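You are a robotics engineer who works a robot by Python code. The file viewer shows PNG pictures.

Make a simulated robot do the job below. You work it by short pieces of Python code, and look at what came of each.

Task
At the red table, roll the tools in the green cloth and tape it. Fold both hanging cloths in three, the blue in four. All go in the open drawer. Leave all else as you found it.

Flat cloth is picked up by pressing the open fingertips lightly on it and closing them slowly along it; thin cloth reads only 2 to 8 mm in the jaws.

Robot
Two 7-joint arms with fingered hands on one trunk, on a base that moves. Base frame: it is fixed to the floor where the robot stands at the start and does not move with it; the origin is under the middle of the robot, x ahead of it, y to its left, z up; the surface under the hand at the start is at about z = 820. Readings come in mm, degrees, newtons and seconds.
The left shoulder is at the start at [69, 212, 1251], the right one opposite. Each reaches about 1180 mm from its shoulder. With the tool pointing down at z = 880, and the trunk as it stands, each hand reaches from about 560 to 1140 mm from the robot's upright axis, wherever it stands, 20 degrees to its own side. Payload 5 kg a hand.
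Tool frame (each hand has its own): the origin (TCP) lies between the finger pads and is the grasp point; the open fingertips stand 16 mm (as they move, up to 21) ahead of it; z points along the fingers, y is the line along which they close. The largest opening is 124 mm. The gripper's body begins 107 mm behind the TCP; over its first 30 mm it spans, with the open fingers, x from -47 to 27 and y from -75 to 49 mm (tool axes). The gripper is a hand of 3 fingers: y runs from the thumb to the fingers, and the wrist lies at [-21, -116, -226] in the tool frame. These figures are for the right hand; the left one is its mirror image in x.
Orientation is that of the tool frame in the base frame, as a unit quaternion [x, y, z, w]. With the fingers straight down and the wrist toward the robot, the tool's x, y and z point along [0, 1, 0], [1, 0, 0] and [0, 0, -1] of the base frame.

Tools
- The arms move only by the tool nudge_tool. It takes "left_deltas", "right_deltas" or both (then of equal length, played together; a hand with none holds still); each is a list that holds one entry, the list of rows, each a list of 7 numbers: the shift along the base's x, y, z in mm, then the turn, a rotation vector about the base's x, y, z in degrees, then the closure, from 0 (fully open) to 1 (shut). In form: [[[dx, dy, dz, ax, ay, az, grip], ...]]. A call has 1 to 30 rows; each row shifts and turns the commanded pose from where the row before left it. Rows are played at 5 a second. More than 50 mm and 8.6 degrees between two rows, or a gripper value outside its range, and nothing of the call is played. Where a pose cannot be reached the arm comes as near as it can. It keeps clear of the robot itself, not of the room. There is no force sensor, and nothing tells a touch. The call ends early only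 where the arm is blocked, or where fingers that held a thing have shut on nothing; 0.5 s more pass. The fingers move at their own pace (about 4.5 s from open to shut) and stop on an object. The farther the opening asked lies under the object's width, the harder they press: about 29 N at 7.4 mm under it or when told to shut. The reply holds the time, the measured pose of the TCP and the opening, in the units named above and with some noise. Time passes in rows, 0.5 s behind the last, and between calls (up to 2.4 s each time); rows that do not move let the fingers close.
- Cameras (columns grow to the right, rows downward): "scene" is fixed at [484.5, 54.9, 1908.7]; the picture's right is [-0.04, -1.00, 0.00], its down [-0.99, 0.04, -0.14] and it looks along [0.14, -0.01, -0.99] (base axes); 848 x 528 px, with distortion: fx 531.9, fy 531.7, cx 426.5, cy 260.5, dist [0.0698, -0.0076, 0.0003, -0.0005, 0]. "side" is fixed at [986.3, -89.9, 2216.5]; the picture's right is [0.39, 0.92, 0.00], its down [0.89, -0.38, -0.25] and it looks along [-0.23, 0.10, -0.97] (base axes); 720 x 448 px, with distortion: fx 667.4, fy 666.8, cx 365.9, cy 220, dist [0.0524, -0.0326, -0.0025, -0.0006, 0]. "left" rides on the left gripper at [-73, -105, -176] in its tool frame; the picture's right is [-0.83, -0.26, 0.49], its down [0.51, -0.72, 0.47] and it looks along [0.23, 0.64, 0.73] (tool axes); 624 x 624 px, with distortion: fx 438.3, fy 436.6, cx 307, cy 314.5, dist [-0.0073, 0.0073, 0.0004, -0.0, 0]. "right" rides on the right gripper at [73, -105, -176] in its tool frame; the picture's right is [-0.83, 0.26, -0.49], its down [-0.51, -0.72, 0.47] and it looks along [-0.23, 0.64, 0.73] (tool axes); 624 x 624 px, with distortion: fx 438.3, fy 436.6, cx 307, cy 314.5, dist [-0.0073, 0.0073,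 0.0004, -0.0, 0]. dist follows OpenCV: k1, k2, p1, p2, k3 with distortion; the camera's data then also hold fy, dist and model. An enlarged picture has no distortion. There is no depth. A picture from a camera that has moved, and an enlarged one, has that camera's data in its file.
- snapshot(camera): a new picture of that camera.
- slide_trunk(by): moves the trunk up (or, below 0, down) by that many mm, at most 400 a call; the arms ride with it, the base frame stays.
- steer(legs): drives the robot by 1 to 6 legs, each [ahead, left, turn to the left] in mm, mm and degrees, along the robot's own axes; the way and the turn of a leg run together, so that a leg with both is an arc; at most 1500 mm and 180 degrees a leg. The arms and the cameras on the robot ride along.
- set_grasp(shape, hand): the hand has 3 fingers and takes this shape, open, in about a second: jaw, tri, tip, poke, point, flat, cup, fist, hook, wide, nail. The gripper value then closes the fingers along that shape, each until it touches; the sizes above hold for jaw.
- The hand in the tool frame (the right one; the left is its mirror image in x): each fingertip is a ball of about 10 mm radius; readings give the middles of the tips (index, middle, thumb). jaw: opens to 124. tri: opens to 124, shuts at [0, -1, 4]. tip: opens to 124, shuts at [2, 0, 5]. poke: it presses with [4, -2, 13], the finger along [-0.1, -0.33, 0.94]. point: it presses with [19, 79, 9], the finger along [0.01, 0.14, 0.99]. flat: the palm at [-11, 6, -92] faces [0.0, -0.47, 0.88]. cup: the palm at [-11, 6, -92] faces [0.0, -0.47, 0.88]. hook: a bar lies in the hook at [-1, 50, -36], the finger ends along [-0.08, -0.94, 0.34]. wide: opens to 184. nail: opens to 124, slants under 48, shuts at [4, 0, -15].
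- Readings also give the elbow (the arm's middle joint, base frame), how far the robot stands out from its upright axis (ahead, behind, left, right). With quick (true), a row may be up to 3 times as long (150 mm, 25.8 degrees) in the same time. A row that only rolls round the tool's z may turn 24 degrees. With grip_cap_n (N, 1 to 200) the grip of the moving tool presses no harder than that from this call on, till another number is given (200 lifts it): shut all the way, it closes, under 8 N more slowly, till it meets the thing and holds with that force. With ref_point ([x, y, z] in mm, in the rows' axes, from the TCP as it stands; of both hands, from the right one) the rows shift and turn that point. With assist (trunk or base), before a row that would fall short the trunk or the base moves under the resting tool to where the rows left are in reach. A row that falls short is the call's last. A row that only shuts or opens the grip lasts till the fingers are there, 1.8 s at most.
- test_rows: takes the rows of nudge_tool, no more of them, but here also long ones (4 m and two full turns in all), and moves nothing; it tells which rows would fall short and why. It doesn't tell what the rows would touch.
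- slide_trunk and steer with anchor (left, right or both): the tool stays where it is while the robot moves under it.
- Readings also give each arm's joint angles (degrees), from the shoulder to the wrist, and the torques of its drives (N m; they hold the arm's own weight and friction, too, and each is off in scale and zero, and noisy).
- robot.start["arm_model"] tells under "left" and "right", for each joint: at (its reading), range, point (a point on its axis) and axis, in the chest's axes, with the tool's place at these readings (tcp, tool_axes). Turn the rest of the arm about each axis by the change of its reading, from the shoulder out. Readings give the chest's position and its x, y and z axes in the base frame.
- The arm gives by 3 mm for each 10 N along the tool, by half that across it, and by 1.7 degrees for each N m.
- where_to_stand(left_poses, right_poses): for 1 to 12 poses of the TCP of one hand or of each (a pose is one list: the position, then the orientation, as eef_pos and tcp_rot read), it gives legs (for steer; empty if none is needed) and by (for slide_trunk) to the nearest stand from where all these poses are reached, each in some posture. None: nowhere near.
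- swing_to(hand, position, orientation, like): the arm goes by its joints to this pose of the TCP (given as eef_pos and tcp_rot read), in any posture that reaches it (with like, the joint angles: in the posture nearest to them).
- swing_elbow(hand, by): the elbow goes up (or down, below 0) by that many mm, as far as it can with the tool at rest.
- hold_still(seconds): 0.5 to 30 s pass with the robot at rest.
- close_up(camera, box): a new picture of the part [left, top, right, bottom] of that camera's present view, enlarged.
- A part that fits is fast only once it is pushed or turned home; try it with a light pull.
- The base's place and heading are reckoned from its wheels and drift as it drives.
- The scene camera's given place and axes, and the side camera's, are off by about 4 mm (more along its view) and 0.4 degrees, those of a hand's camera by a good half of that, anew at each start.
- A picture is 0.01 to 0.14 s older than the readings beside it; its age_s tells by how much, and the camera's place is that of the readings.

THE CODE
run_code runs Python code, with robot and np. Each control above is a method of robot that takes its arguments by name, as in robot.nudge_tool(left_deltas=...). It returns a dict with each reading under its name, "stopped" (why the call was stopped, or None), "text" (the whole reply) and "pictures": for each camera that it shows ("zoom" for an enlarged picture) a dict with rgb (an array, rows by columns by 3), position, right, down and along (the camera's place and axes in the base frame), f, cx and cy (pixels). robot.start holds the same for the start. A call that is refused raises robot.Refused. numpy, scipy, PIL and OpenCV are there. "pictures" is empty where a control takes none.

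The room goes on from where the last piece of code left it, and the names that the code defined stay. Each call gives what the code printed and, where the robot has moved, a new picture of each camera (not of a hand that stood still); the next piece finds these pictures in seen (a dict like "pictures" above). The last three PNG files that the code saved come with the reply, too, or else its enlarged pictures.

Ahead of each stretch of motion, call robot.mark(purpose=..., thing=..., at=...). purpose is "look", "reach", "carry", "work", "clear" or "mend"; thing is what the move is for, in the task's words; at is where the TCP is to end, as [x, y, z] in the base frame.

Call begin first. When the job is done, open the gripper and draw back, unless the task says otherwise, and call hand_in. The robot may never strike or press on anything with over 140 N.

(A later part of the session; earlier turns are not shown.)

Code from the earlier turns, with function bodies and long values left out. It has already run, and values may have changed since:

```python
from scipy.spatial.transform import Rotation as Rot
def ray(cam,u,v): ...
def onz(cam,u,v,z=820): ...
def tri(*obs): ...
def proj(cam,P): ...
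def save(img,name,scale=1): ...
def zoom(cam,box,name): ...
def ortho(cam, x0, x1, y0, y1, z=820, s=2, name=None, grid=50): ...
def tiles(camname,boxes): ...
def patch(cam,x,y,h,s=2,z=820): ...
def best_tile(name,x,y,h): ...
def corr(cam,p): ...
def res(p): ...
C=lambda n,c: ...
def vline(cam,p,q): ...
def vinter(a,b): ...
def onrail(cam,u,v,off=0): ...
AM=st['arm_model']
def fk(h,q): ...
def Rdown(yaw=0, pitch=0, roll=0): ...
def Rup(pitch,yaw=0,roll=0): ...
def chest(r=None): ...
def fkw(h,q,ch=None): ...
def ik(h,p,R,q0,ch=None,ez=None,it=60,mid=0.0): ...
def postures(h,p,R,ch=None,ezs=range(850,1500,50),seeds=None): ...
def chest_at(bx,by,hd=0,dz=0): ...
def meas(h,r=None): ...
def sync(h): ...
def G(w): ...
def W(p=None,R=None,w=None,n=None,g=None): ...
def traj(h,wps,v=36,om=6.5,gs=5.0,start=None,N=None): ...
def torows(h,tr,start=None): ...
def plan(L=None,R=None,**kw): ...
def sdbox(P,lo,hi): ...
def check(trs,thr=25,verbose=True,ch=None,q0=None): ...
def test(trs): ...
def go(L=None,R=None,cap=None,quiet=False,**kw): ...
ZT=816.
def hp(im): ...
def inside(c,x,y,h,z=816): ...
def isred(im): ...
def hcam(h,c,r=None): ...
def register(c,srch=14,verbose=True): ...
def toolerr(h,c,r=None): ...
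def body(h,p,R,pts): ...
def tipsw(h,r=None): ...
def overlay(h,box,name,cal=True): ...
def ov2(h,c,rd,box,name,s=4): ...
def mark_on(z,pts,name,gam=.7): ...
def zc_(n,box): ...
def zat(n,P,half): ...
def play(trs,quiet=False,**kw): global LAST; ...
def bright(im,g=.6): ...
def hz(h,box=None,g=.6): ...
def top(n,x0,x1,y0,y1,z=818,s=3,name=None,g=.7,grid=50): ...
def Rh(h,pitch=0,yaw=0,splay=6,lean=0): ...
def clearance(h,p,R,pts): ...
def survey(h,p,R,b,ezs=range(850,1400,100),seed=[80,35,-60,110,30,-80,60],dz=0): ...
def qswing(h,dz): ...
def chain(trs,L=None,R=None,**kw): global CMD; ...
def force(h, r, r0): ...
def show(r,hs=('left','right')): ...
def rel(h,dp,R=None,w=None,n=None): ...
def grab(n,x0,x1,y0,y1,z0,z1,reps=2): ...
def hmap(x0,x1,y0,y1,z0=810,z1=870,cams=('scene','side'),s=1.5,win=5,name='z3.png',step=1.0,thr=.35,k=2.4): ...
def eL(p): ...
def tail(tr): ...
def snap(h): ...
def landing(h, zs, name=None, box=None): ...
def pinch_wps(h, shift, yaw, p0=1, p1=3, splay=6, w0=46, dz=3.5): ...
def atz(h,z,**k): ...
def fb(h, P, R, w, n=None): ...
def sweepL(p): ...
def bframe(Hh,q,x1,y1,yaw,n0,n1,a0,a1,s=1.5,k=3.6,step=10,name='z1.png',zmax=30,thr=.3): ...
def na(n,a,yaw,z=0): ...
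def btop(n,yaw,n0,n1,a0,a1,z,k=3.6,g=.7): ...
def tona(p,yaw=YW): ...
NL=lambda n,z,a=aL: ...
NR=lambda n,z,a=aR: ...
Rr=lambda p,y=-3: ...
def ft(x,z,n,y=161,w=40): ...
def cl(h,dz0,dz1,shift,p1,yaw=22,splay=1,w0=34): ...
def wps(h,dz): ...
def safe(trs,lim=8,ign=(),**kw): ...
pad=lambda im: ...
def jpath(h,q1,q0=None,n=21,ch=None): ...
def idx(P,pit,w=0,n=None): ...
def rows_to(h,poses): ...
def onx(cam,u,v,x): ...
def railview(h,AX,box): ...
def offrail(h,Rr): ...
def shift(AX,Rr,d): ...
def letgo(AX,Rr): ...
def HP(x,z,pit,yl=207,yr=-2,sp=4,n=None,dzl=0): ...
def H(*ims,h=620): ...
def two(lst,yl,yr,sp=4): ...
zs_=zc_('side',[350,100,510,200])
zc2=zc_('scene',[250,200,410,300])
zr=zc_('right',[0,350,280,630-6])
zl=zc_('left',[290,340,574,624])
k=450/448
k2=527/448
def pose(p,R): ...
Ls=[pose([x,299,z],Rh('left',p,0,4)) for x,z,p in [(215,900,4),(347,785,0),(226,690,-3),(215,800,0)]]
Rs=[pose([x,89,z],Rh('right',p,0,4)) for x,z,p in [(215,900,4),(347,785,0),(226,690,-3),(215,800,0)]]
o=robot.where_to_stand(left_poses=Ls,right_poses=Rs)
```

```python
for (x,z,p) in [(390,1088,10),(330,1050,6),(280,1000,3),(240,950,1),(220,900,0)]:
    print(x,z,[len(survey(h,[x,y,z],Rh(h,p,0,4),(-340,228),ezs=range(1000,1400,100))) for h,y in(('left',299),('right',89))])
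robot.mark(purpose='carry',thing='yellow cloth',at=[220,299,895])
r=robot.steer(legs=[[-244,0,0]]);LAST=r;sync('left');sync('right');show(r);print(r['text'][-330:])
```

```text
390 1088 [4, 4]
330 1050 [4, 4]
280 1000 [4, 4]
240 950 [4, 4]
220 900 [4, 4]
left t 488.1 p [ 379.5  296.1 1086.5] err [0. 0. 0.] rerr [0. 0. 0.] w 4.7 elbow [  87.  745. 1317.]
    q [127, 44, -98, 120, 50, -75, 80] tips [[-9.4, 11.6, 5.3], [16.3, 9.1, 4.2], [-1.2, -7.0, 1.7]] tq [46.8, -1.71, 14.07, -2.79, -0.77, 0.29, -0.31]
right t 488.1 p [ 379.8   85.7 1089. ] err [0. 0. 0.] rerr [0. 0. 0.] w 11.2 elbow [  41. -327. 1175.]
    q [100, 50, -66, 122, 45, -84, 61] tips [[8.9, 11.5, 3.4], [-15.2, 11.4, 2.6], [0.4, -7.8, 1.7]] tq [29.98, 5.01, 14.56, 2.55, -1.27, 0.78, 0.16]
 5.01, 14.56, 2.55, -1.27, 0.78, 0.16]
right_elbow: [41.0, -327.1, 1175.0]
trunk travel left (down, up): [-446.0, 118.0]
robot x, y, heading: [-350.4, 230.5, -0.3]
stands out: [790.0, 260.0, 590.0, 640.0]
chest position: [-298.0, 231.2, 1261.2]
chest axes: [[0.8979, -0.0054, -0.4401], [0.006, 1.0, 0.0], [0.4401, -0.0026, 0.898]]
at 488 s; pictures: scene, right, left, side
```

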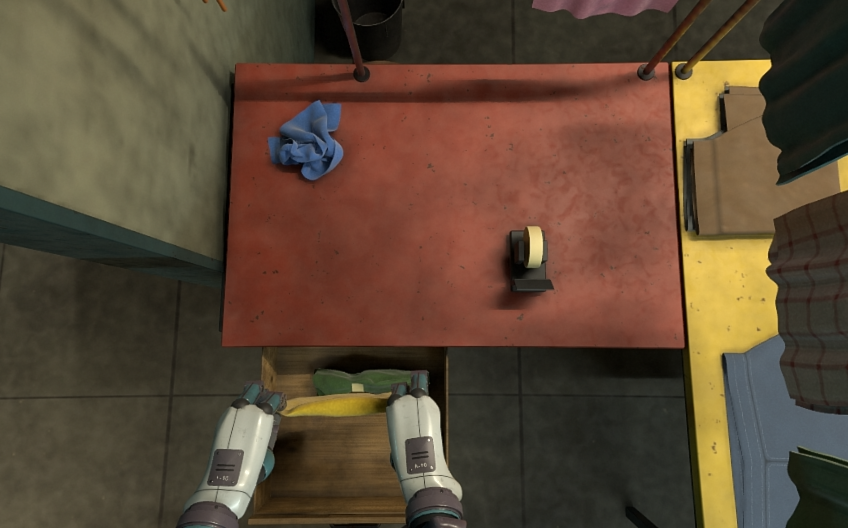

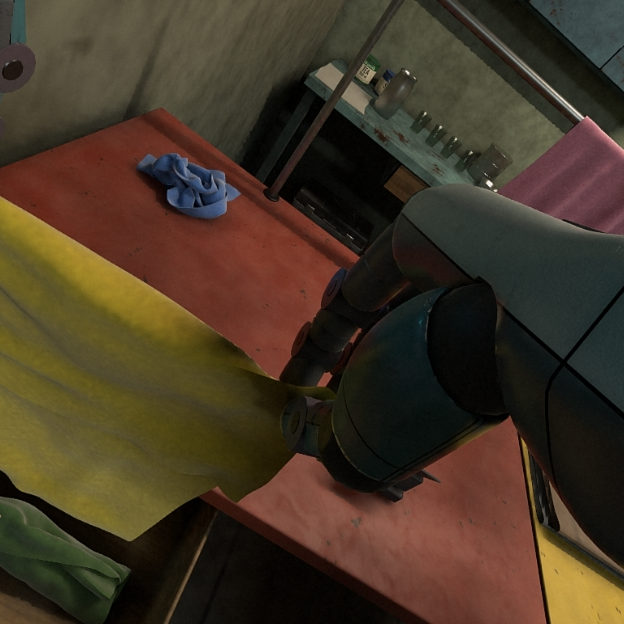

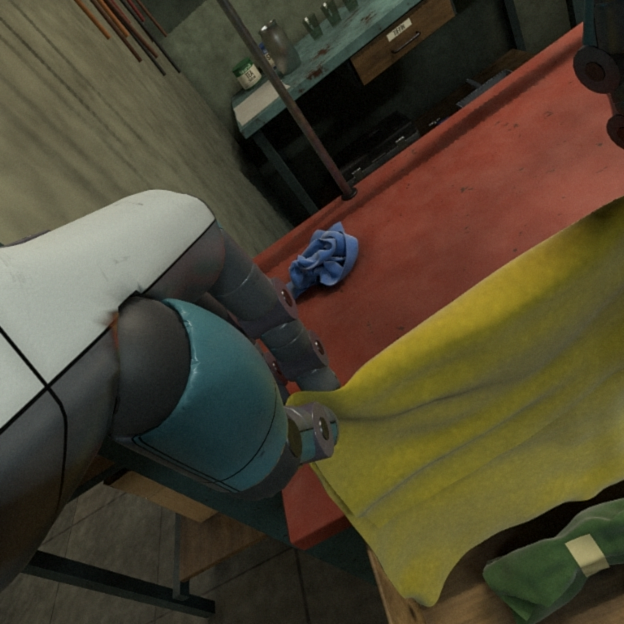

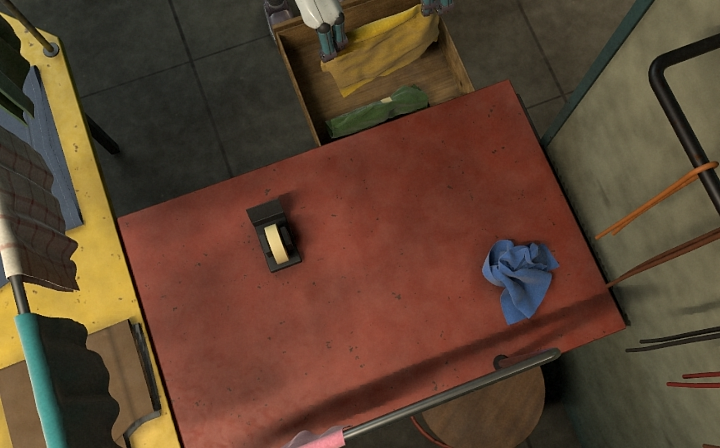

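```python
zl=zc_('left',[250,480,394,624]);zl2=zc_('left',[480,480,624,624]);zr=zc_('right',[0,400,224,624]);zsn=zc_('scene',[210,320,460,476])
save(H(bright(zl['rgb'],.6),bright(zl2['rgb'],.6),h=624),'z1.png');save(bright(zr['rgb'],.55),'z2.png');save(bright(zsn['rgb'],.6),'z3.png')
```

```text
at 490 s; pictures: z1.png, z2.png, z3.png
```

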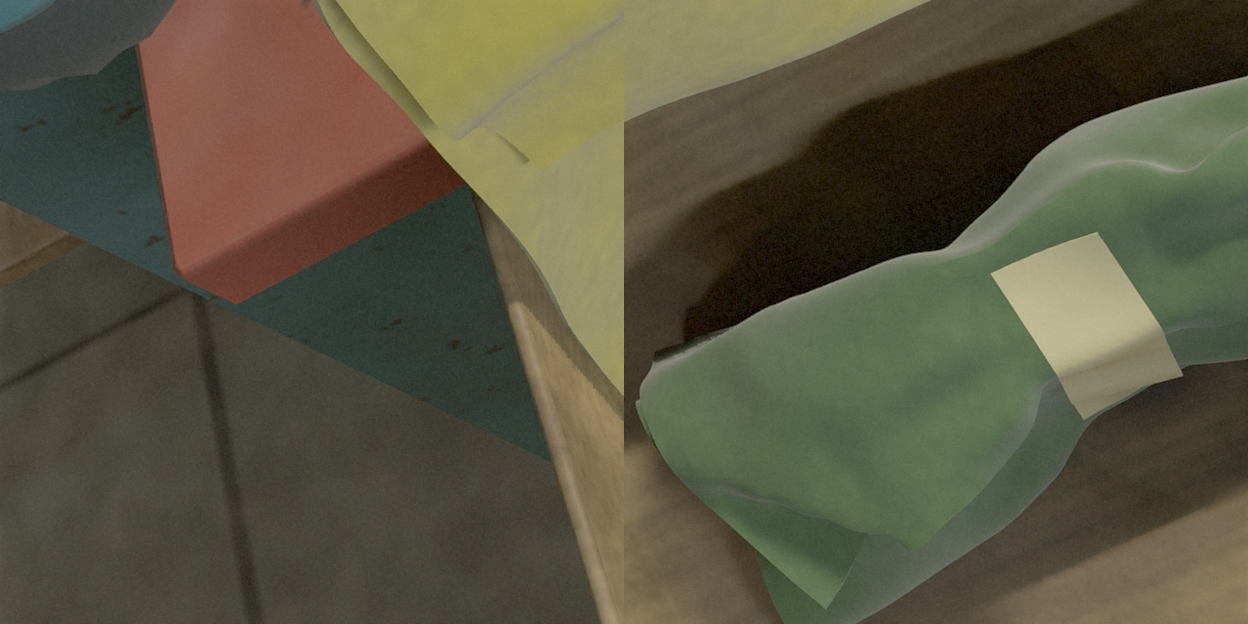

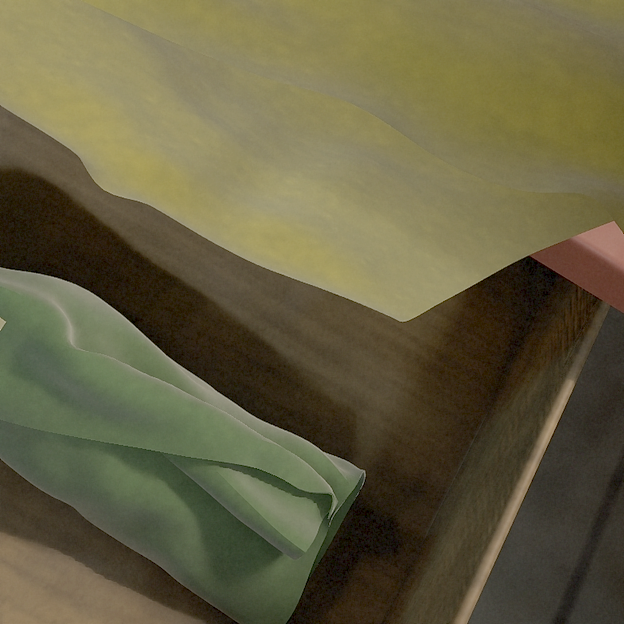

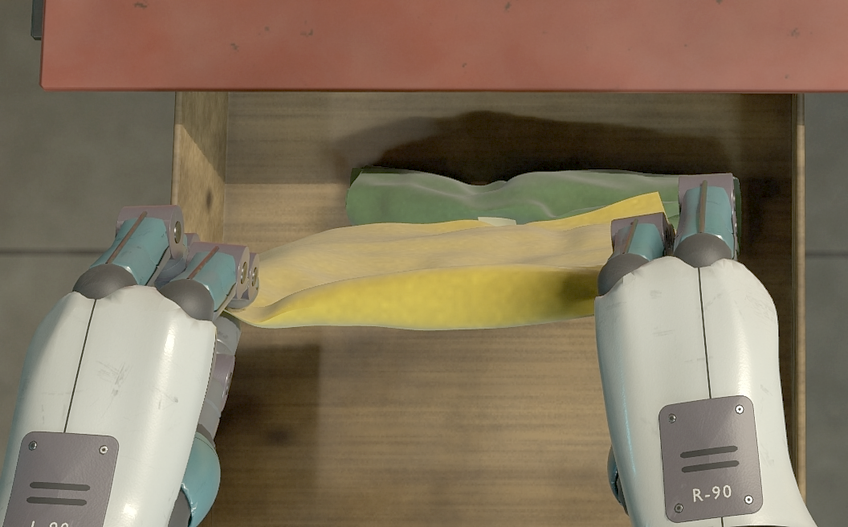

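```python
print('corner L',onz(zl,180,268,814),'scene',onz(zsn,41,90,814))
print('rim R',onz(zr,603,305,760),onz(zr,462,622,760),'scene',onz(zsn,801,100,760),onz(zsn,802,450,760))
print('rim L',onz(zl,490,230,760),onz(zl,608,620,760),'scene',onz(zsn,177,100,760),onz(zsn,175,200,760))
print('roll corner',onz(zr,364,472,668),onz(zsn,740,180,668))
print('tape',onz(zl2,992-624,273,697),onz(zl2,1098-624,233,697),onz(zsn,479,217,697),onz(zsn,516,218,697))
```

```text
corner L [474.00119726 476.00137932 814.        ] scene [476.70731781 470.62177906 814.        ]
rim R [470.70672909  15.39451832 760.        ] [355.83396708  19.35906631 760.        ] scene [452.71946893  19.0141273  760.        ] [243.87177795  27.2405564  760.        ]
rim L [469.65272927 412.62261323 760.        ] [379.76713649 415.37280186 760.        ] scene [467.01994942 406.47907081 760.        ] [406.13558861 407.42538608 760.        ]
roll corner [408.54362144  56.81746892 668.        ] [398.99459666  58.77896605 668.        ]
tape [392.05482488 232.20975569 697.        ] [389.79170738 207.14574954 697.        ] [383.68410384 229.10731353 697.        ] [382.16590359 205.08793305 697.        ]
at 490 s; pictures: none, as the robot has not moved
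```

```python
YL,YR=299,89
tr=plan(**two([(300,0,1025,5),(232,0,955,1),(207,0,912,0,2.5),(216,0,888,0,2),(252,0,860,0,3)],YL,YR),v=26)
safe(tr);r=play(tr)
im=top('scene',100,480,20,430,z=662,s=2.0,name='z2.png',g=.55)
save(H(bright(snap('left')['rgb'],.55),bright(snap('right')['rgb'],.55)),'z1.png')
```

```text
left N 16 near: {} unreach [] elbow [  86.  751. 1208.] q [ 111.   44. -109.  129.   34.  -75.   94.]
right N 16 near: {} unreach [] elbow [ -25. -352. 1091.] q [ 83.  55. -76. 130.  32. -79.  72.]
arm-arm (39, 'cam', 'cam', 3)
left t 494.0 p [251.2 298.9 860.1] err [-0.8 -0.1  0.1] rerr [ 0.2 -0.1 -0.2] w 4.7 elbow [  85.  751. 1207.]
    q [111, 44, -108, 129, 34, -75, 94] tips [[-8.9, 10.2, 4.8], [16.3, 9.1, 4.2], [-0.8, -8.4, 2.2]] tq [41.72, 1.46, 12.66, 4.07, -0.86, 0.07, -0.3]
right t 494.0 p [251.   88.9 862.4] err [-1.  -0.1  0.4] rerr [ 0.1 -0.1 -0. ] w 11.2 elbow [ -27. -352. 1088.]
    q [82, 55, -76, 130, 32, -79, 72] tips [[8.9, 11.5, 3.4], [-15.2, 11.4, 2.6], [0.4, -7.8, 1.7]] tq [23.7, 10.94, 12.86, 8.89, -1.3, 0.69, 0.12]
at 494 s; pictures: scene, right, left, side, z2.png, z1.png
```

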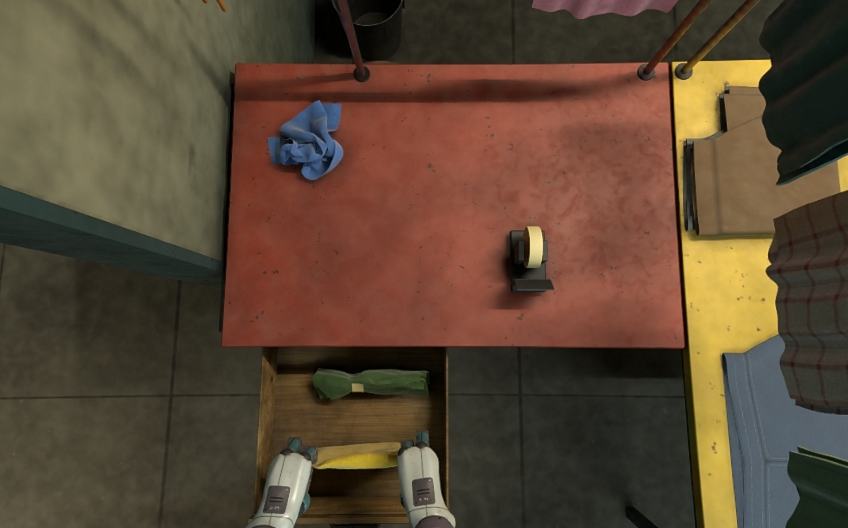

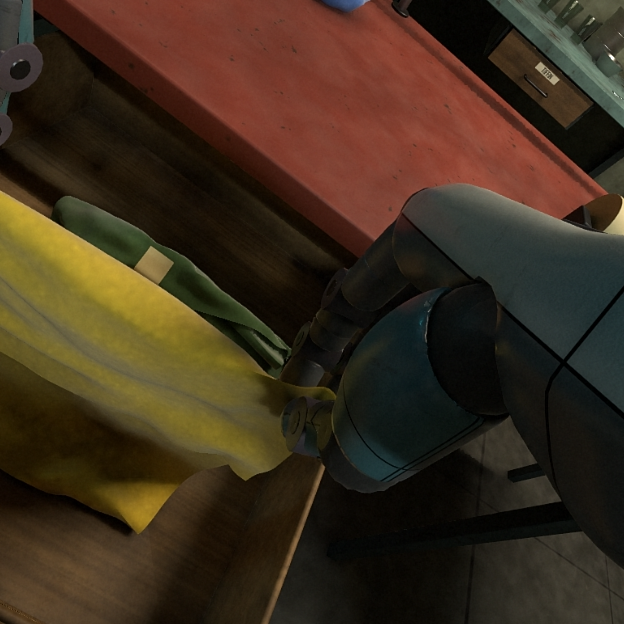

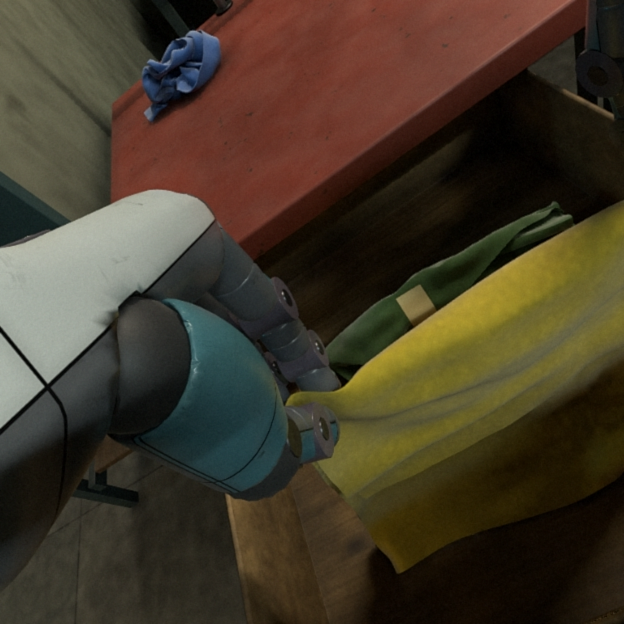

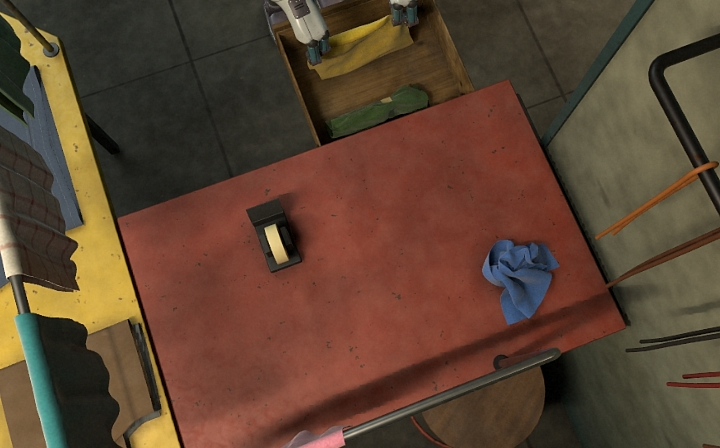

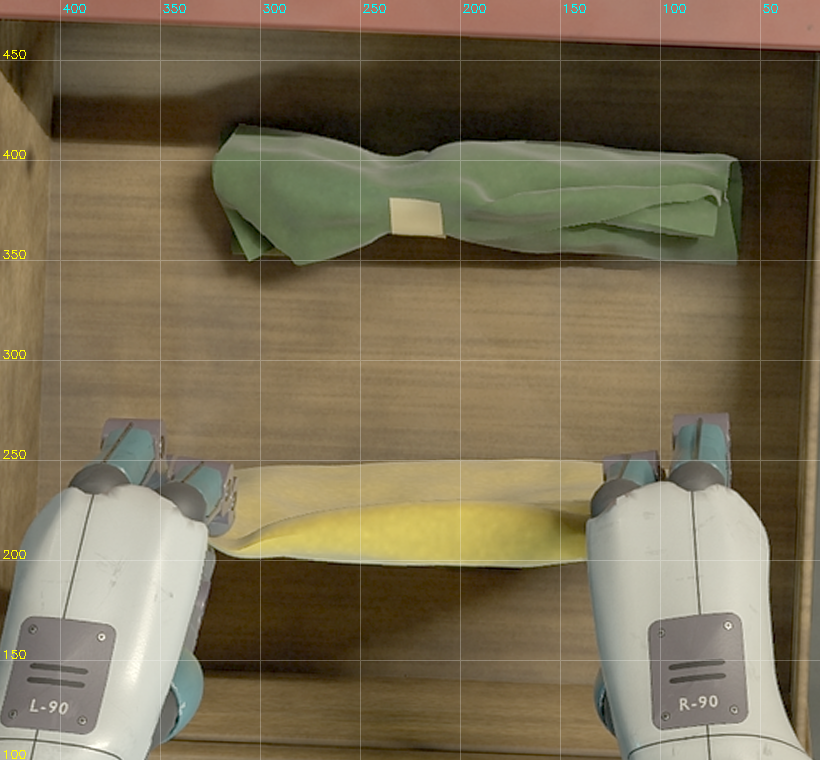

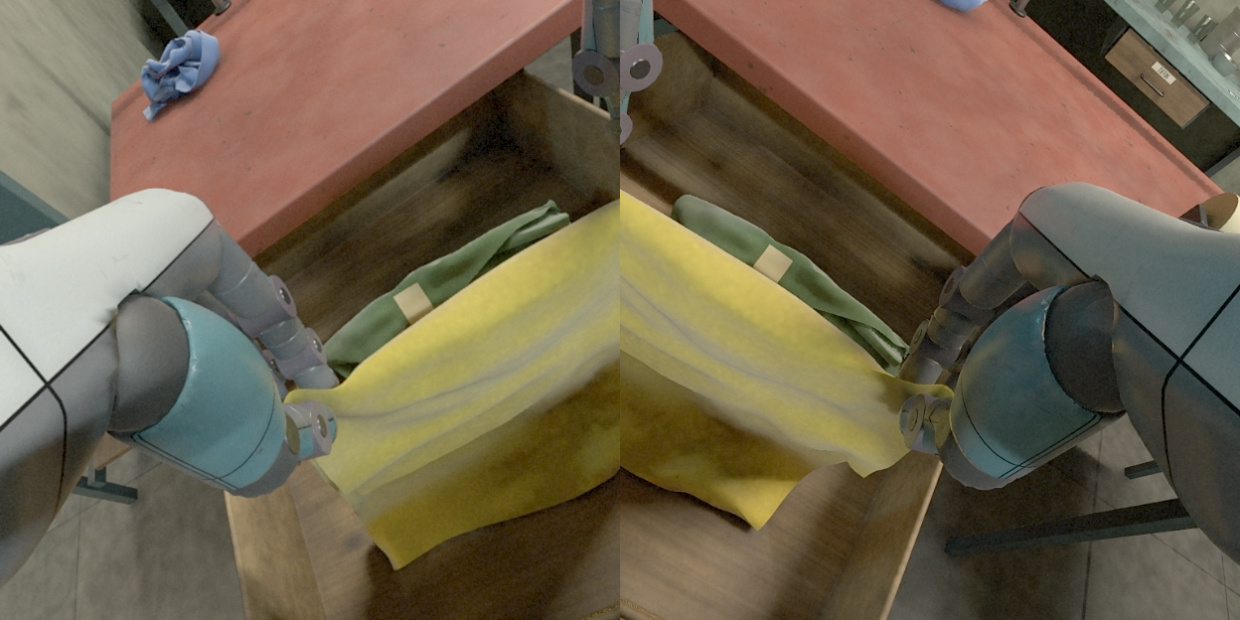

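```python
cl=hcam('left',snap('left'));cr=hcam('right',snap('right'))
print([onz(cl,u,v,664).round() for u,v in[(398,571),(460,541),(560,508),(620,474)]])
print([onz(cr,u,v,664).round() for u,v in[(138,531),(80,498),(2,470)]])
a=zc_('left',[300,380,544,624]);b=zc_('right',[20,360,284,624]);save(H(bright(a['rgb'],.5),bright(b['rgb'],.5)),'z1.png')
c=zc_('side',[290,0,450,100]);save(bright(c['rgb'],.6),'z2.png')
```

```text
[array([210., 351., 664.]), array([208., 298., 664.]), array([198., 224., 664.]), array([199., 179., 664.])]
[array([205., 104., 664.]), array([206., 153., 664.]), array([200., 207., 664.])]
at 494 s; pictures: z1.png, z2.png
```

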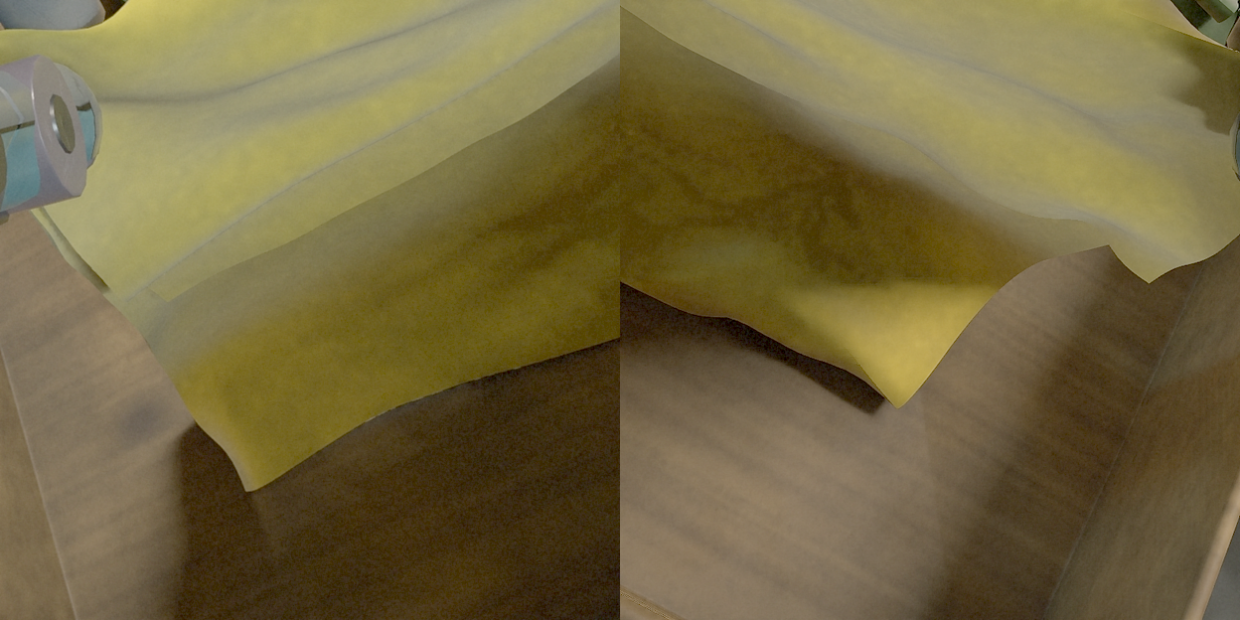

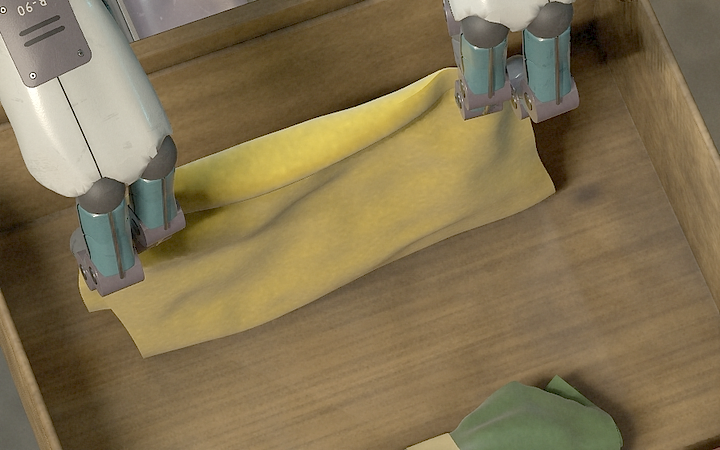

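```python
robot.mark(purpose='work',thing='yellow cloth, second fold in the drawer',at=[235,330,690])
RL=Rh('left',0,0,4);RR=Rh('right',0,0,4)
tr=plan(L=[W([296,318,818],RL,n=4),W([352,331,779],RL,n=4.5)],R=[W([296,111,838],RR,n=4),W([352,125,803],RR,n=4.5)])
safe(tr);r=play(tr)
im=top('scene',100,480,20,430,z=662,s=2.0,name='z2.png',g=.55)
save(H(bright(snap('left')['rgb'],.55),bright(snap('right')['rgb'],.55)),'z1.png')
c=zc_('side',[300,10,470,116]);save(bright(c['rgb'],.6),'z3.png')
```

```text
left N 9 near: {} unreach [] elbow [  89.  740. 1179.] q [ 107.   43. -110.  111.   32.  -60.   88.]
right N 9 near: {} unreach [] elbow [  25. -292. 1055.] q [ 82.  44. -77. 112.  30. -72.  67.]
arm-arm (38, 'cam', 'cam', 1)
left t 496.8 p [351.2 331.3 779.1] err [-0.8  0.3  0.1] rerr [ 0.2 -0.2 -0.3] w 4.7 elbow [  89.  740. 1178.]
    q [106, 43, -110, 111, 32, -61, 87] tips [[-8.9, 10.2, 4.8], [16.3, 9.1, 4.2], [-0.8, -8.4, 2.2]] tq [46.55, 2.49, 12.92, 3.44, -0.61, 0.14, -0.33]
right t 496.8 p [350.7 124.9 804. ] err [-1.3 -0.1  1. ] rerr [ 0.1 -0.1 -0. ] w 11.2 elbow [  26. -293. 1058.]
    q [83, 44, -78, 113, 30, -72, 68] tips [[8.9, 11.5, 3.4], [-15.2, 11.4, 2.6], [-0.4, -7.6, 0.6]] tq [29.43, 8.83, 14.27, 9.15, -1.23, 0.71, 0.25]
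at 497 s; pictures: scene, right, left, side, z2.png, z1.png, z3.png
```

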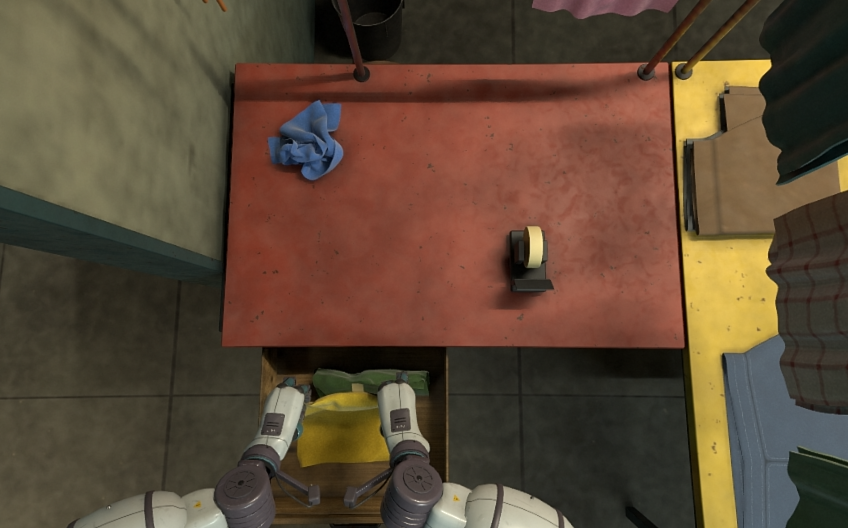

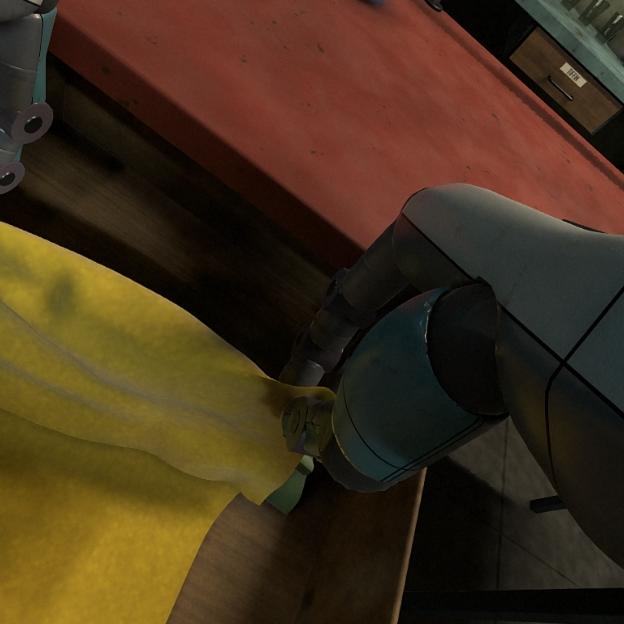

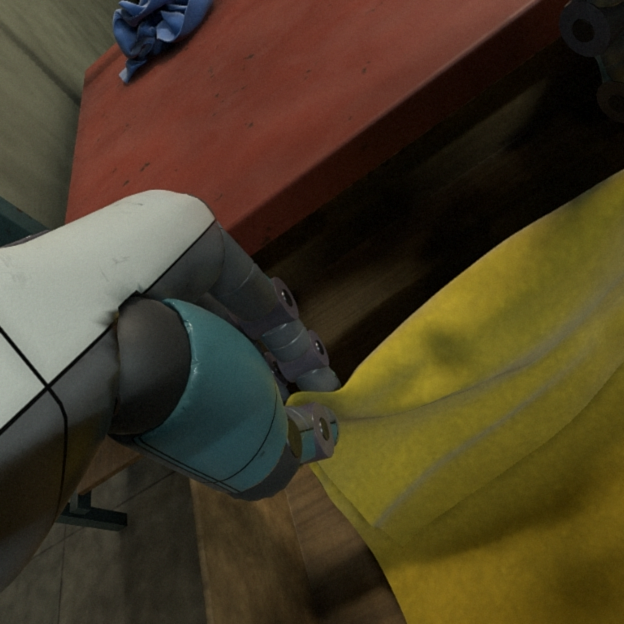

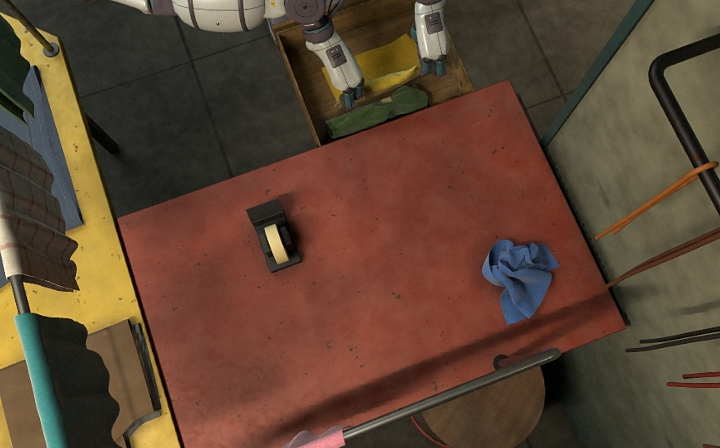

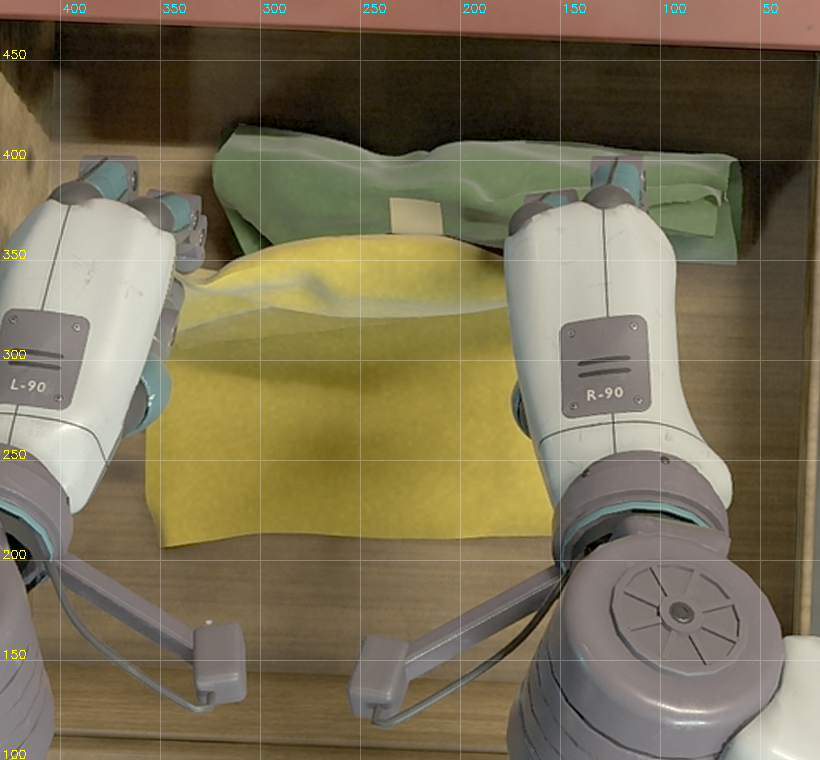

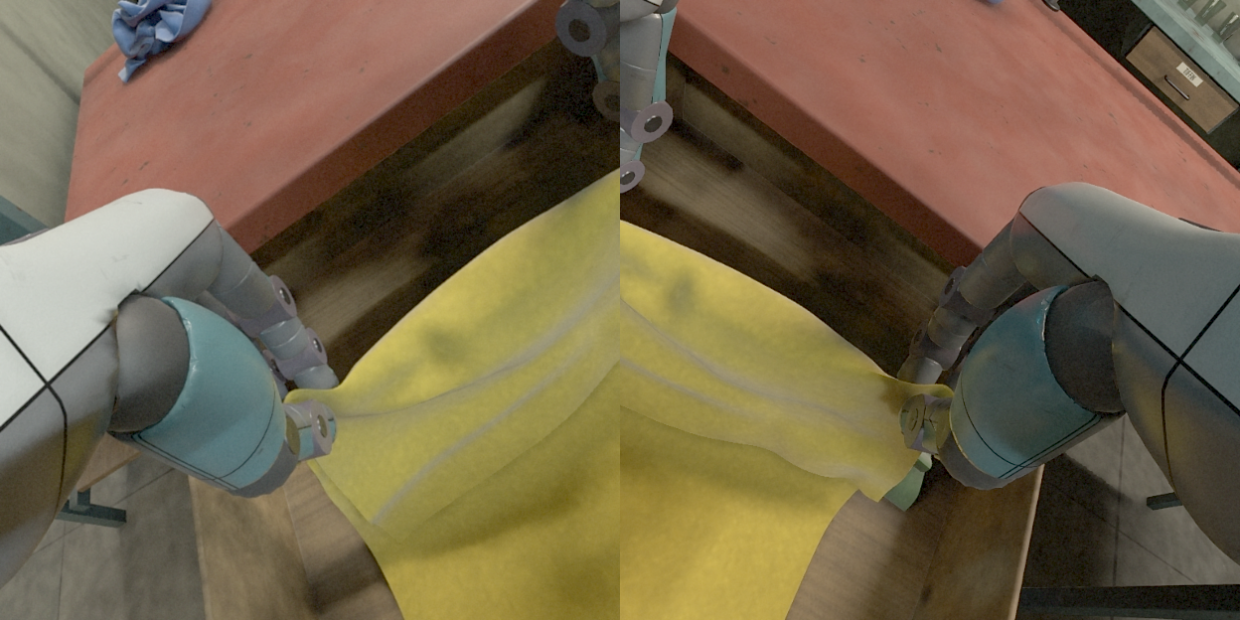

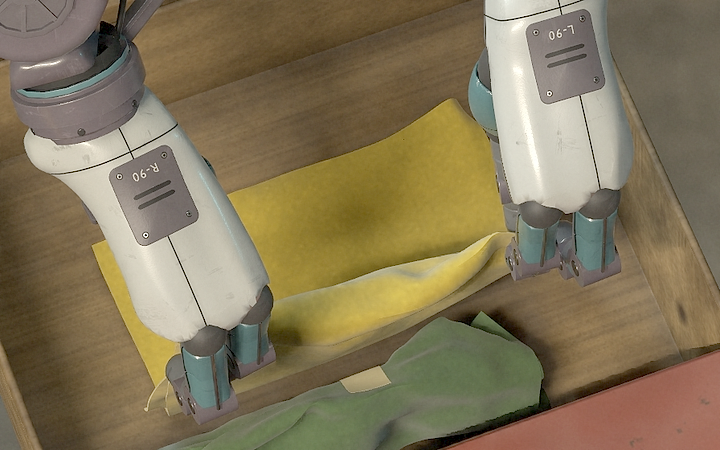

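```python
def foldpath(pit):
    RL=Rh('left',pit,0,4);RR=Rh('right',pit,0,4)
    L=[W([370,332,778],n=2.5),W([335,333,773],n=2.5),W([287,333,756],n=2.5),W([255,333,727],RL,n=2.5),W([240,333,696],n=3)]
    R=[W([370,125,801],n=2.5),W([333,125,795],n=2.5),W([277,124,774],n=2.5),W([238,124,738],RR,n=2.5),W([220,124,698],n=3)]
    return plan(L=L,R=R)
for pit in (0,5,10):
    print(pit);check(foldpath(pit),thr=40)
```

```text
0
left N 13 near: {'drF': (32, 'thumb', 12)} unreach [] elbow [  60.  754. 1119.] q [  97.   45. -114.  119.   17.  -66.   98.]
right N 13 near: {'drF': (20, 'thumb', 12)} unreach [] elbow [ -40. -315. 1009.] q [ 70.  48. -84. 121.  13. -72.  79.]
arm-arm (39, 'cam', 'cam', 0)
5
left N 13 near: {'drF': (25, 'thumb', 12)} unreach [] elbow [  54.  755. 1109.] q [  95.   45. -114.  120.    9.  -68.  101.]
right N 13 near: {'drF': (13, 'thumb', 12)} unreach [] elbow [ -49. -317. 1002.] q [ 69.  49. -85. 122.   5. -71.  81.]
arm-arm (39, 'cam', 'cam', 0)
10
left N 13 near: {'drF': (19, 'thumb', 12)} unreach [] elbow [  49.  756. 1098.] q [  93.   45. -115.  121.    1.  -70.  104.]
right N 13 near: {'drF': (7, 'thumb', 12)} unreach [] elbow [ -59. -319.  996.] q [ 67.  49. -85. 123.  -3. -71.  84.]
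arm-arm (39, 'cam', 'cam', 0)
at 497 s; pictures: none, as the robot has not moved
```

```python
tr=foldpath(2);safe(tr);r=play(tr)
im=top('scene',100,480,20,430,z=668,s=2.0,name='z2.png',g=.55)
save(H(bright(snap('left')['rgb'],.55),bright(snap('right')['rgb'],.55)),'z1.png')
c=zc_('side',[300,10,470,116]);save(bright(c['rgb'],.6),'z3.png')
```

```text
left N 13 near: {} unreach [] elbow [  57.  754. 1115.] q [  96.   45. -114.  119.   13.  -67.   99.]
right N 13 near: {'drF': (18, 'thumb', 12)} unreach [] elbow [ -44. -316. 1006.] q [ 70.  48. -84. 122.  10. -71.  80.]
arm-arm (39, 'cam', 'cam', 0)
left t 499.9 p [239.5 333.3 695.9] err [-0.5  0.3 -0.1] rerr [0.2 0.1 0. ] w 4.7 elbow [  59.  754. 1116.]
    q [96, 45, -114, 120, 14, -67, 99] tips [[-8.9, 10.2, 4.8], [16.3, 9.1, 4.2], [-0.8, -8.4, 2.2]] tq [39.42, 5.16, 11.0, 7.59, -0.62, 0.07, -0.31]
right t 499.9 p [219.4 124.5 698.9] err [-0.6  0.5  0.9] rerr [-0.   0.3 -0. ] w 11.2 elbow [ -44. -316. 1005.]
    q [69, 48, -84, 122, 10, -72, 80] tips [[8.9, 11.5, 3.4], [-15.2, 11.4, 2.6], [-0.4, -7.6, 0.6]] tq [22.86, 12.21, 11.85, 12.87, -1.12, 0.45, 0.19]
at 500 s; pictures: scene, right, left, side, z2.png, z1.png, z3.png
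```

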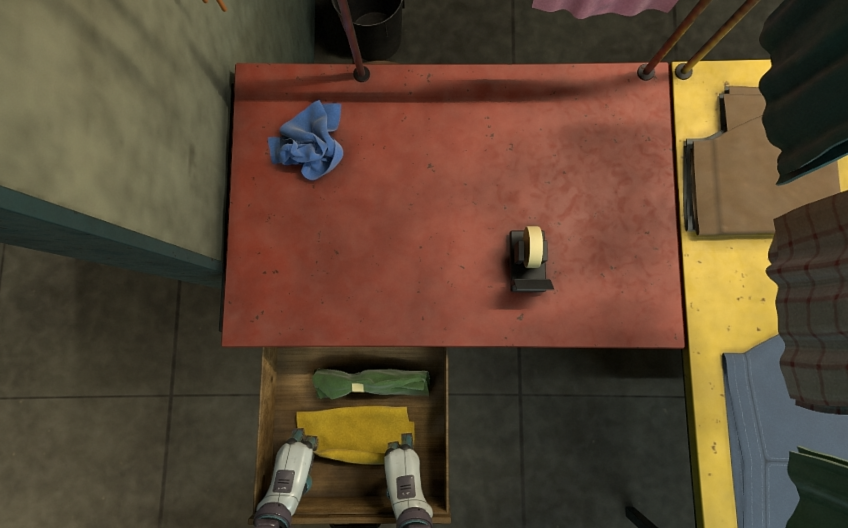

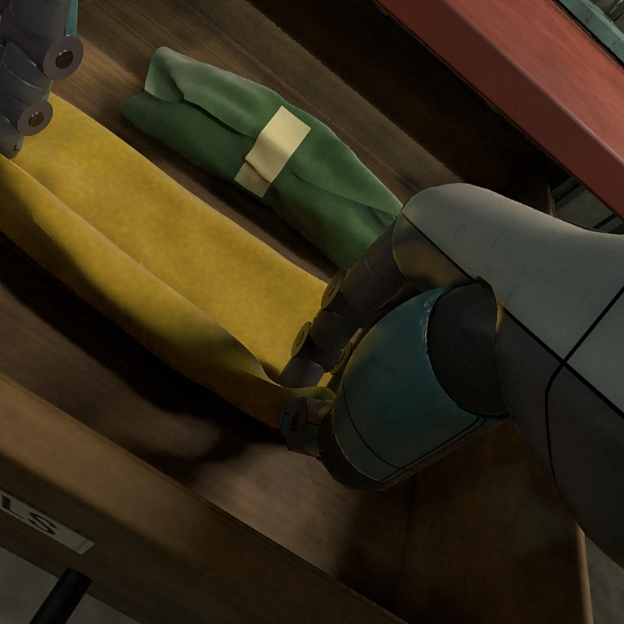

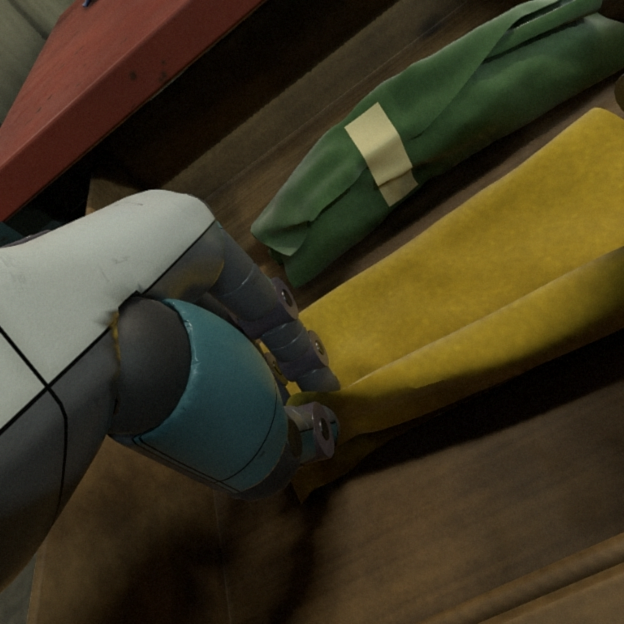

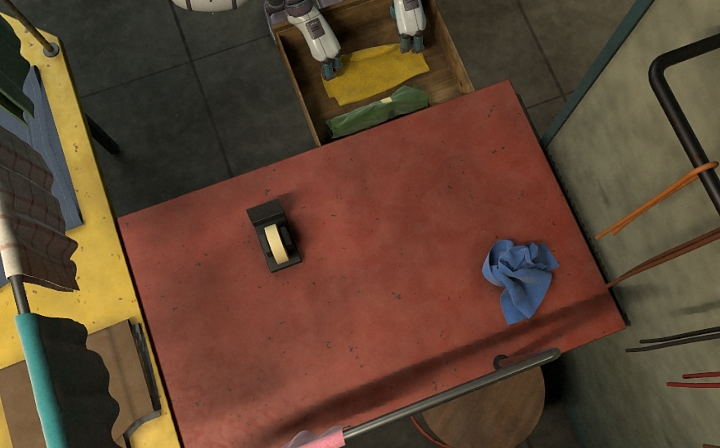

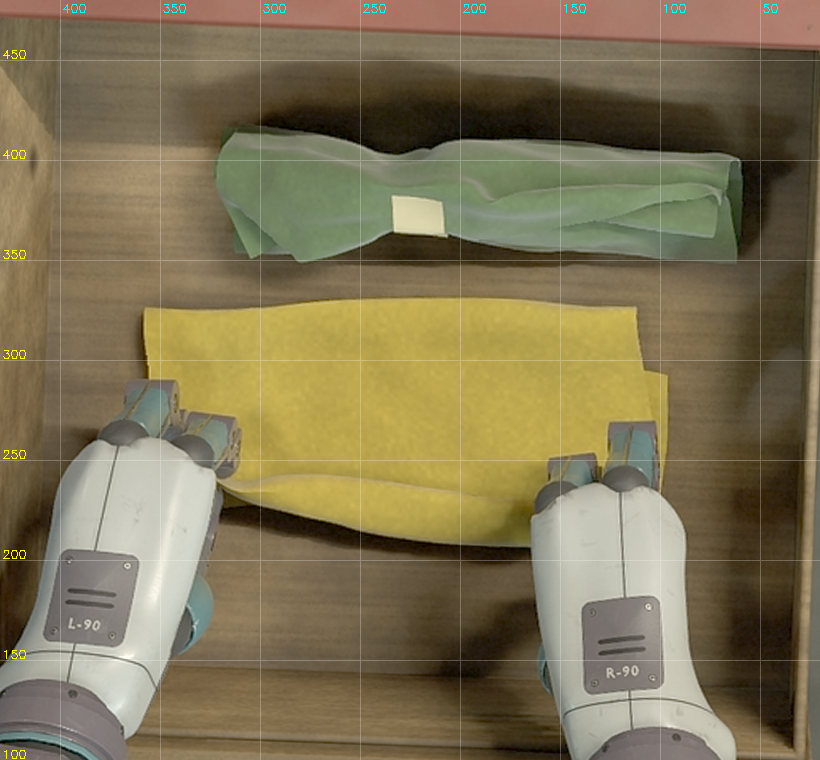

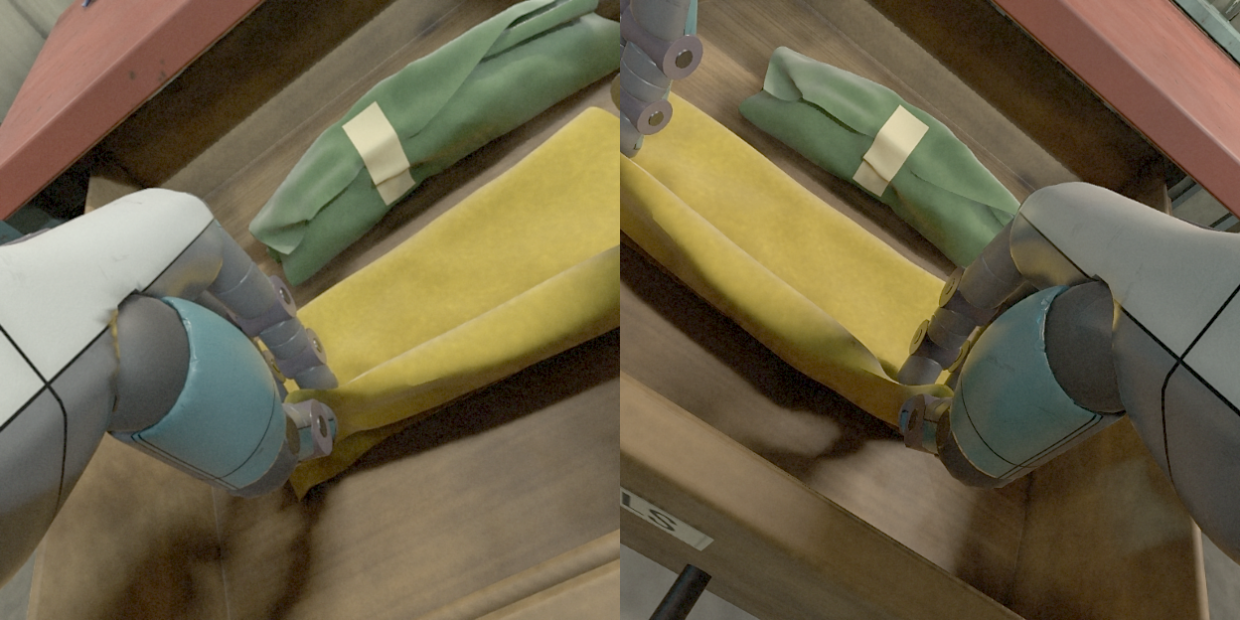

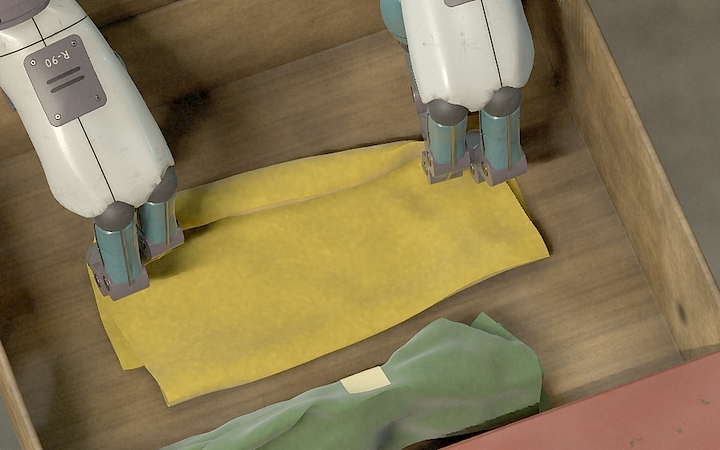

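```python
cl=hcam('left',snap('left'));cr=hcam('right',snap('right'))
print('hem L',[onz(cl,u,v,664).round() for u,v in[(303,500),(345,468),(385,441)]])
ZT0=ZT;ZT=662
Hh,q,im=hmap(170,360,80,380,k=3,win=2.5,thr=.3,z0=652,z1=712,name='z3.png');ZT=ZT0
a=zc_('left',[270,330,490,550]);b=zc_('right',[140,280,360,500]);save(H(bright(a['rgb'],.45),bright(b['rgb'],.45)),'z1.png')
for pit in(-10,-20,-28):
  for h,y in(('left',333),('right',124)):
    print(pit,h,survey(h,[178,y,688],Rh(h,pit,0,4),(-350,230),ezs=[1000,1100]))
print(AM['right']['range'])
```

```text
hem L [array([218., 366., 664.]), array([221., 338., 664.]), array([223., 313., 664.])]
-10 left [([-41, 775, 1000], -75, {'drF': -15}), ([41, 766, 1100], -67, {'drF': -15})]
-10 right [([-43, -317, 1000], -74, {'drF': -7}), ([40, -309, 1100], -67, {'drF': -7})]
-20 left [([-28, 765, 1000], -77, {'drF': 0}), ([45, 762, 1100], -66, {'drF': 0})]
-20 right [([-29, -307, 1000], -77, {'drF': 8}), ([44, -305, 1100], -66, {'drF': 8})]
-28 left [([-15, 754, 1000], -79, {'drF': 12}), ([52, 755, 1100], -66, {'drF': 12})]
-28 right [([-16, -297, 1000], -79, {'drF': 20}), ([52, -297, 1100], -66, {'drF': 20})]
[[-66.0, 170.0], [-23.0, 147.0], [-147.0, 147.0], [2.0, 144.0], [-164.0, 164.0], [-115.0, 115.0], [-172.0, 172.0]]
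at 500 s; pictures: z3.png, z1.png
```

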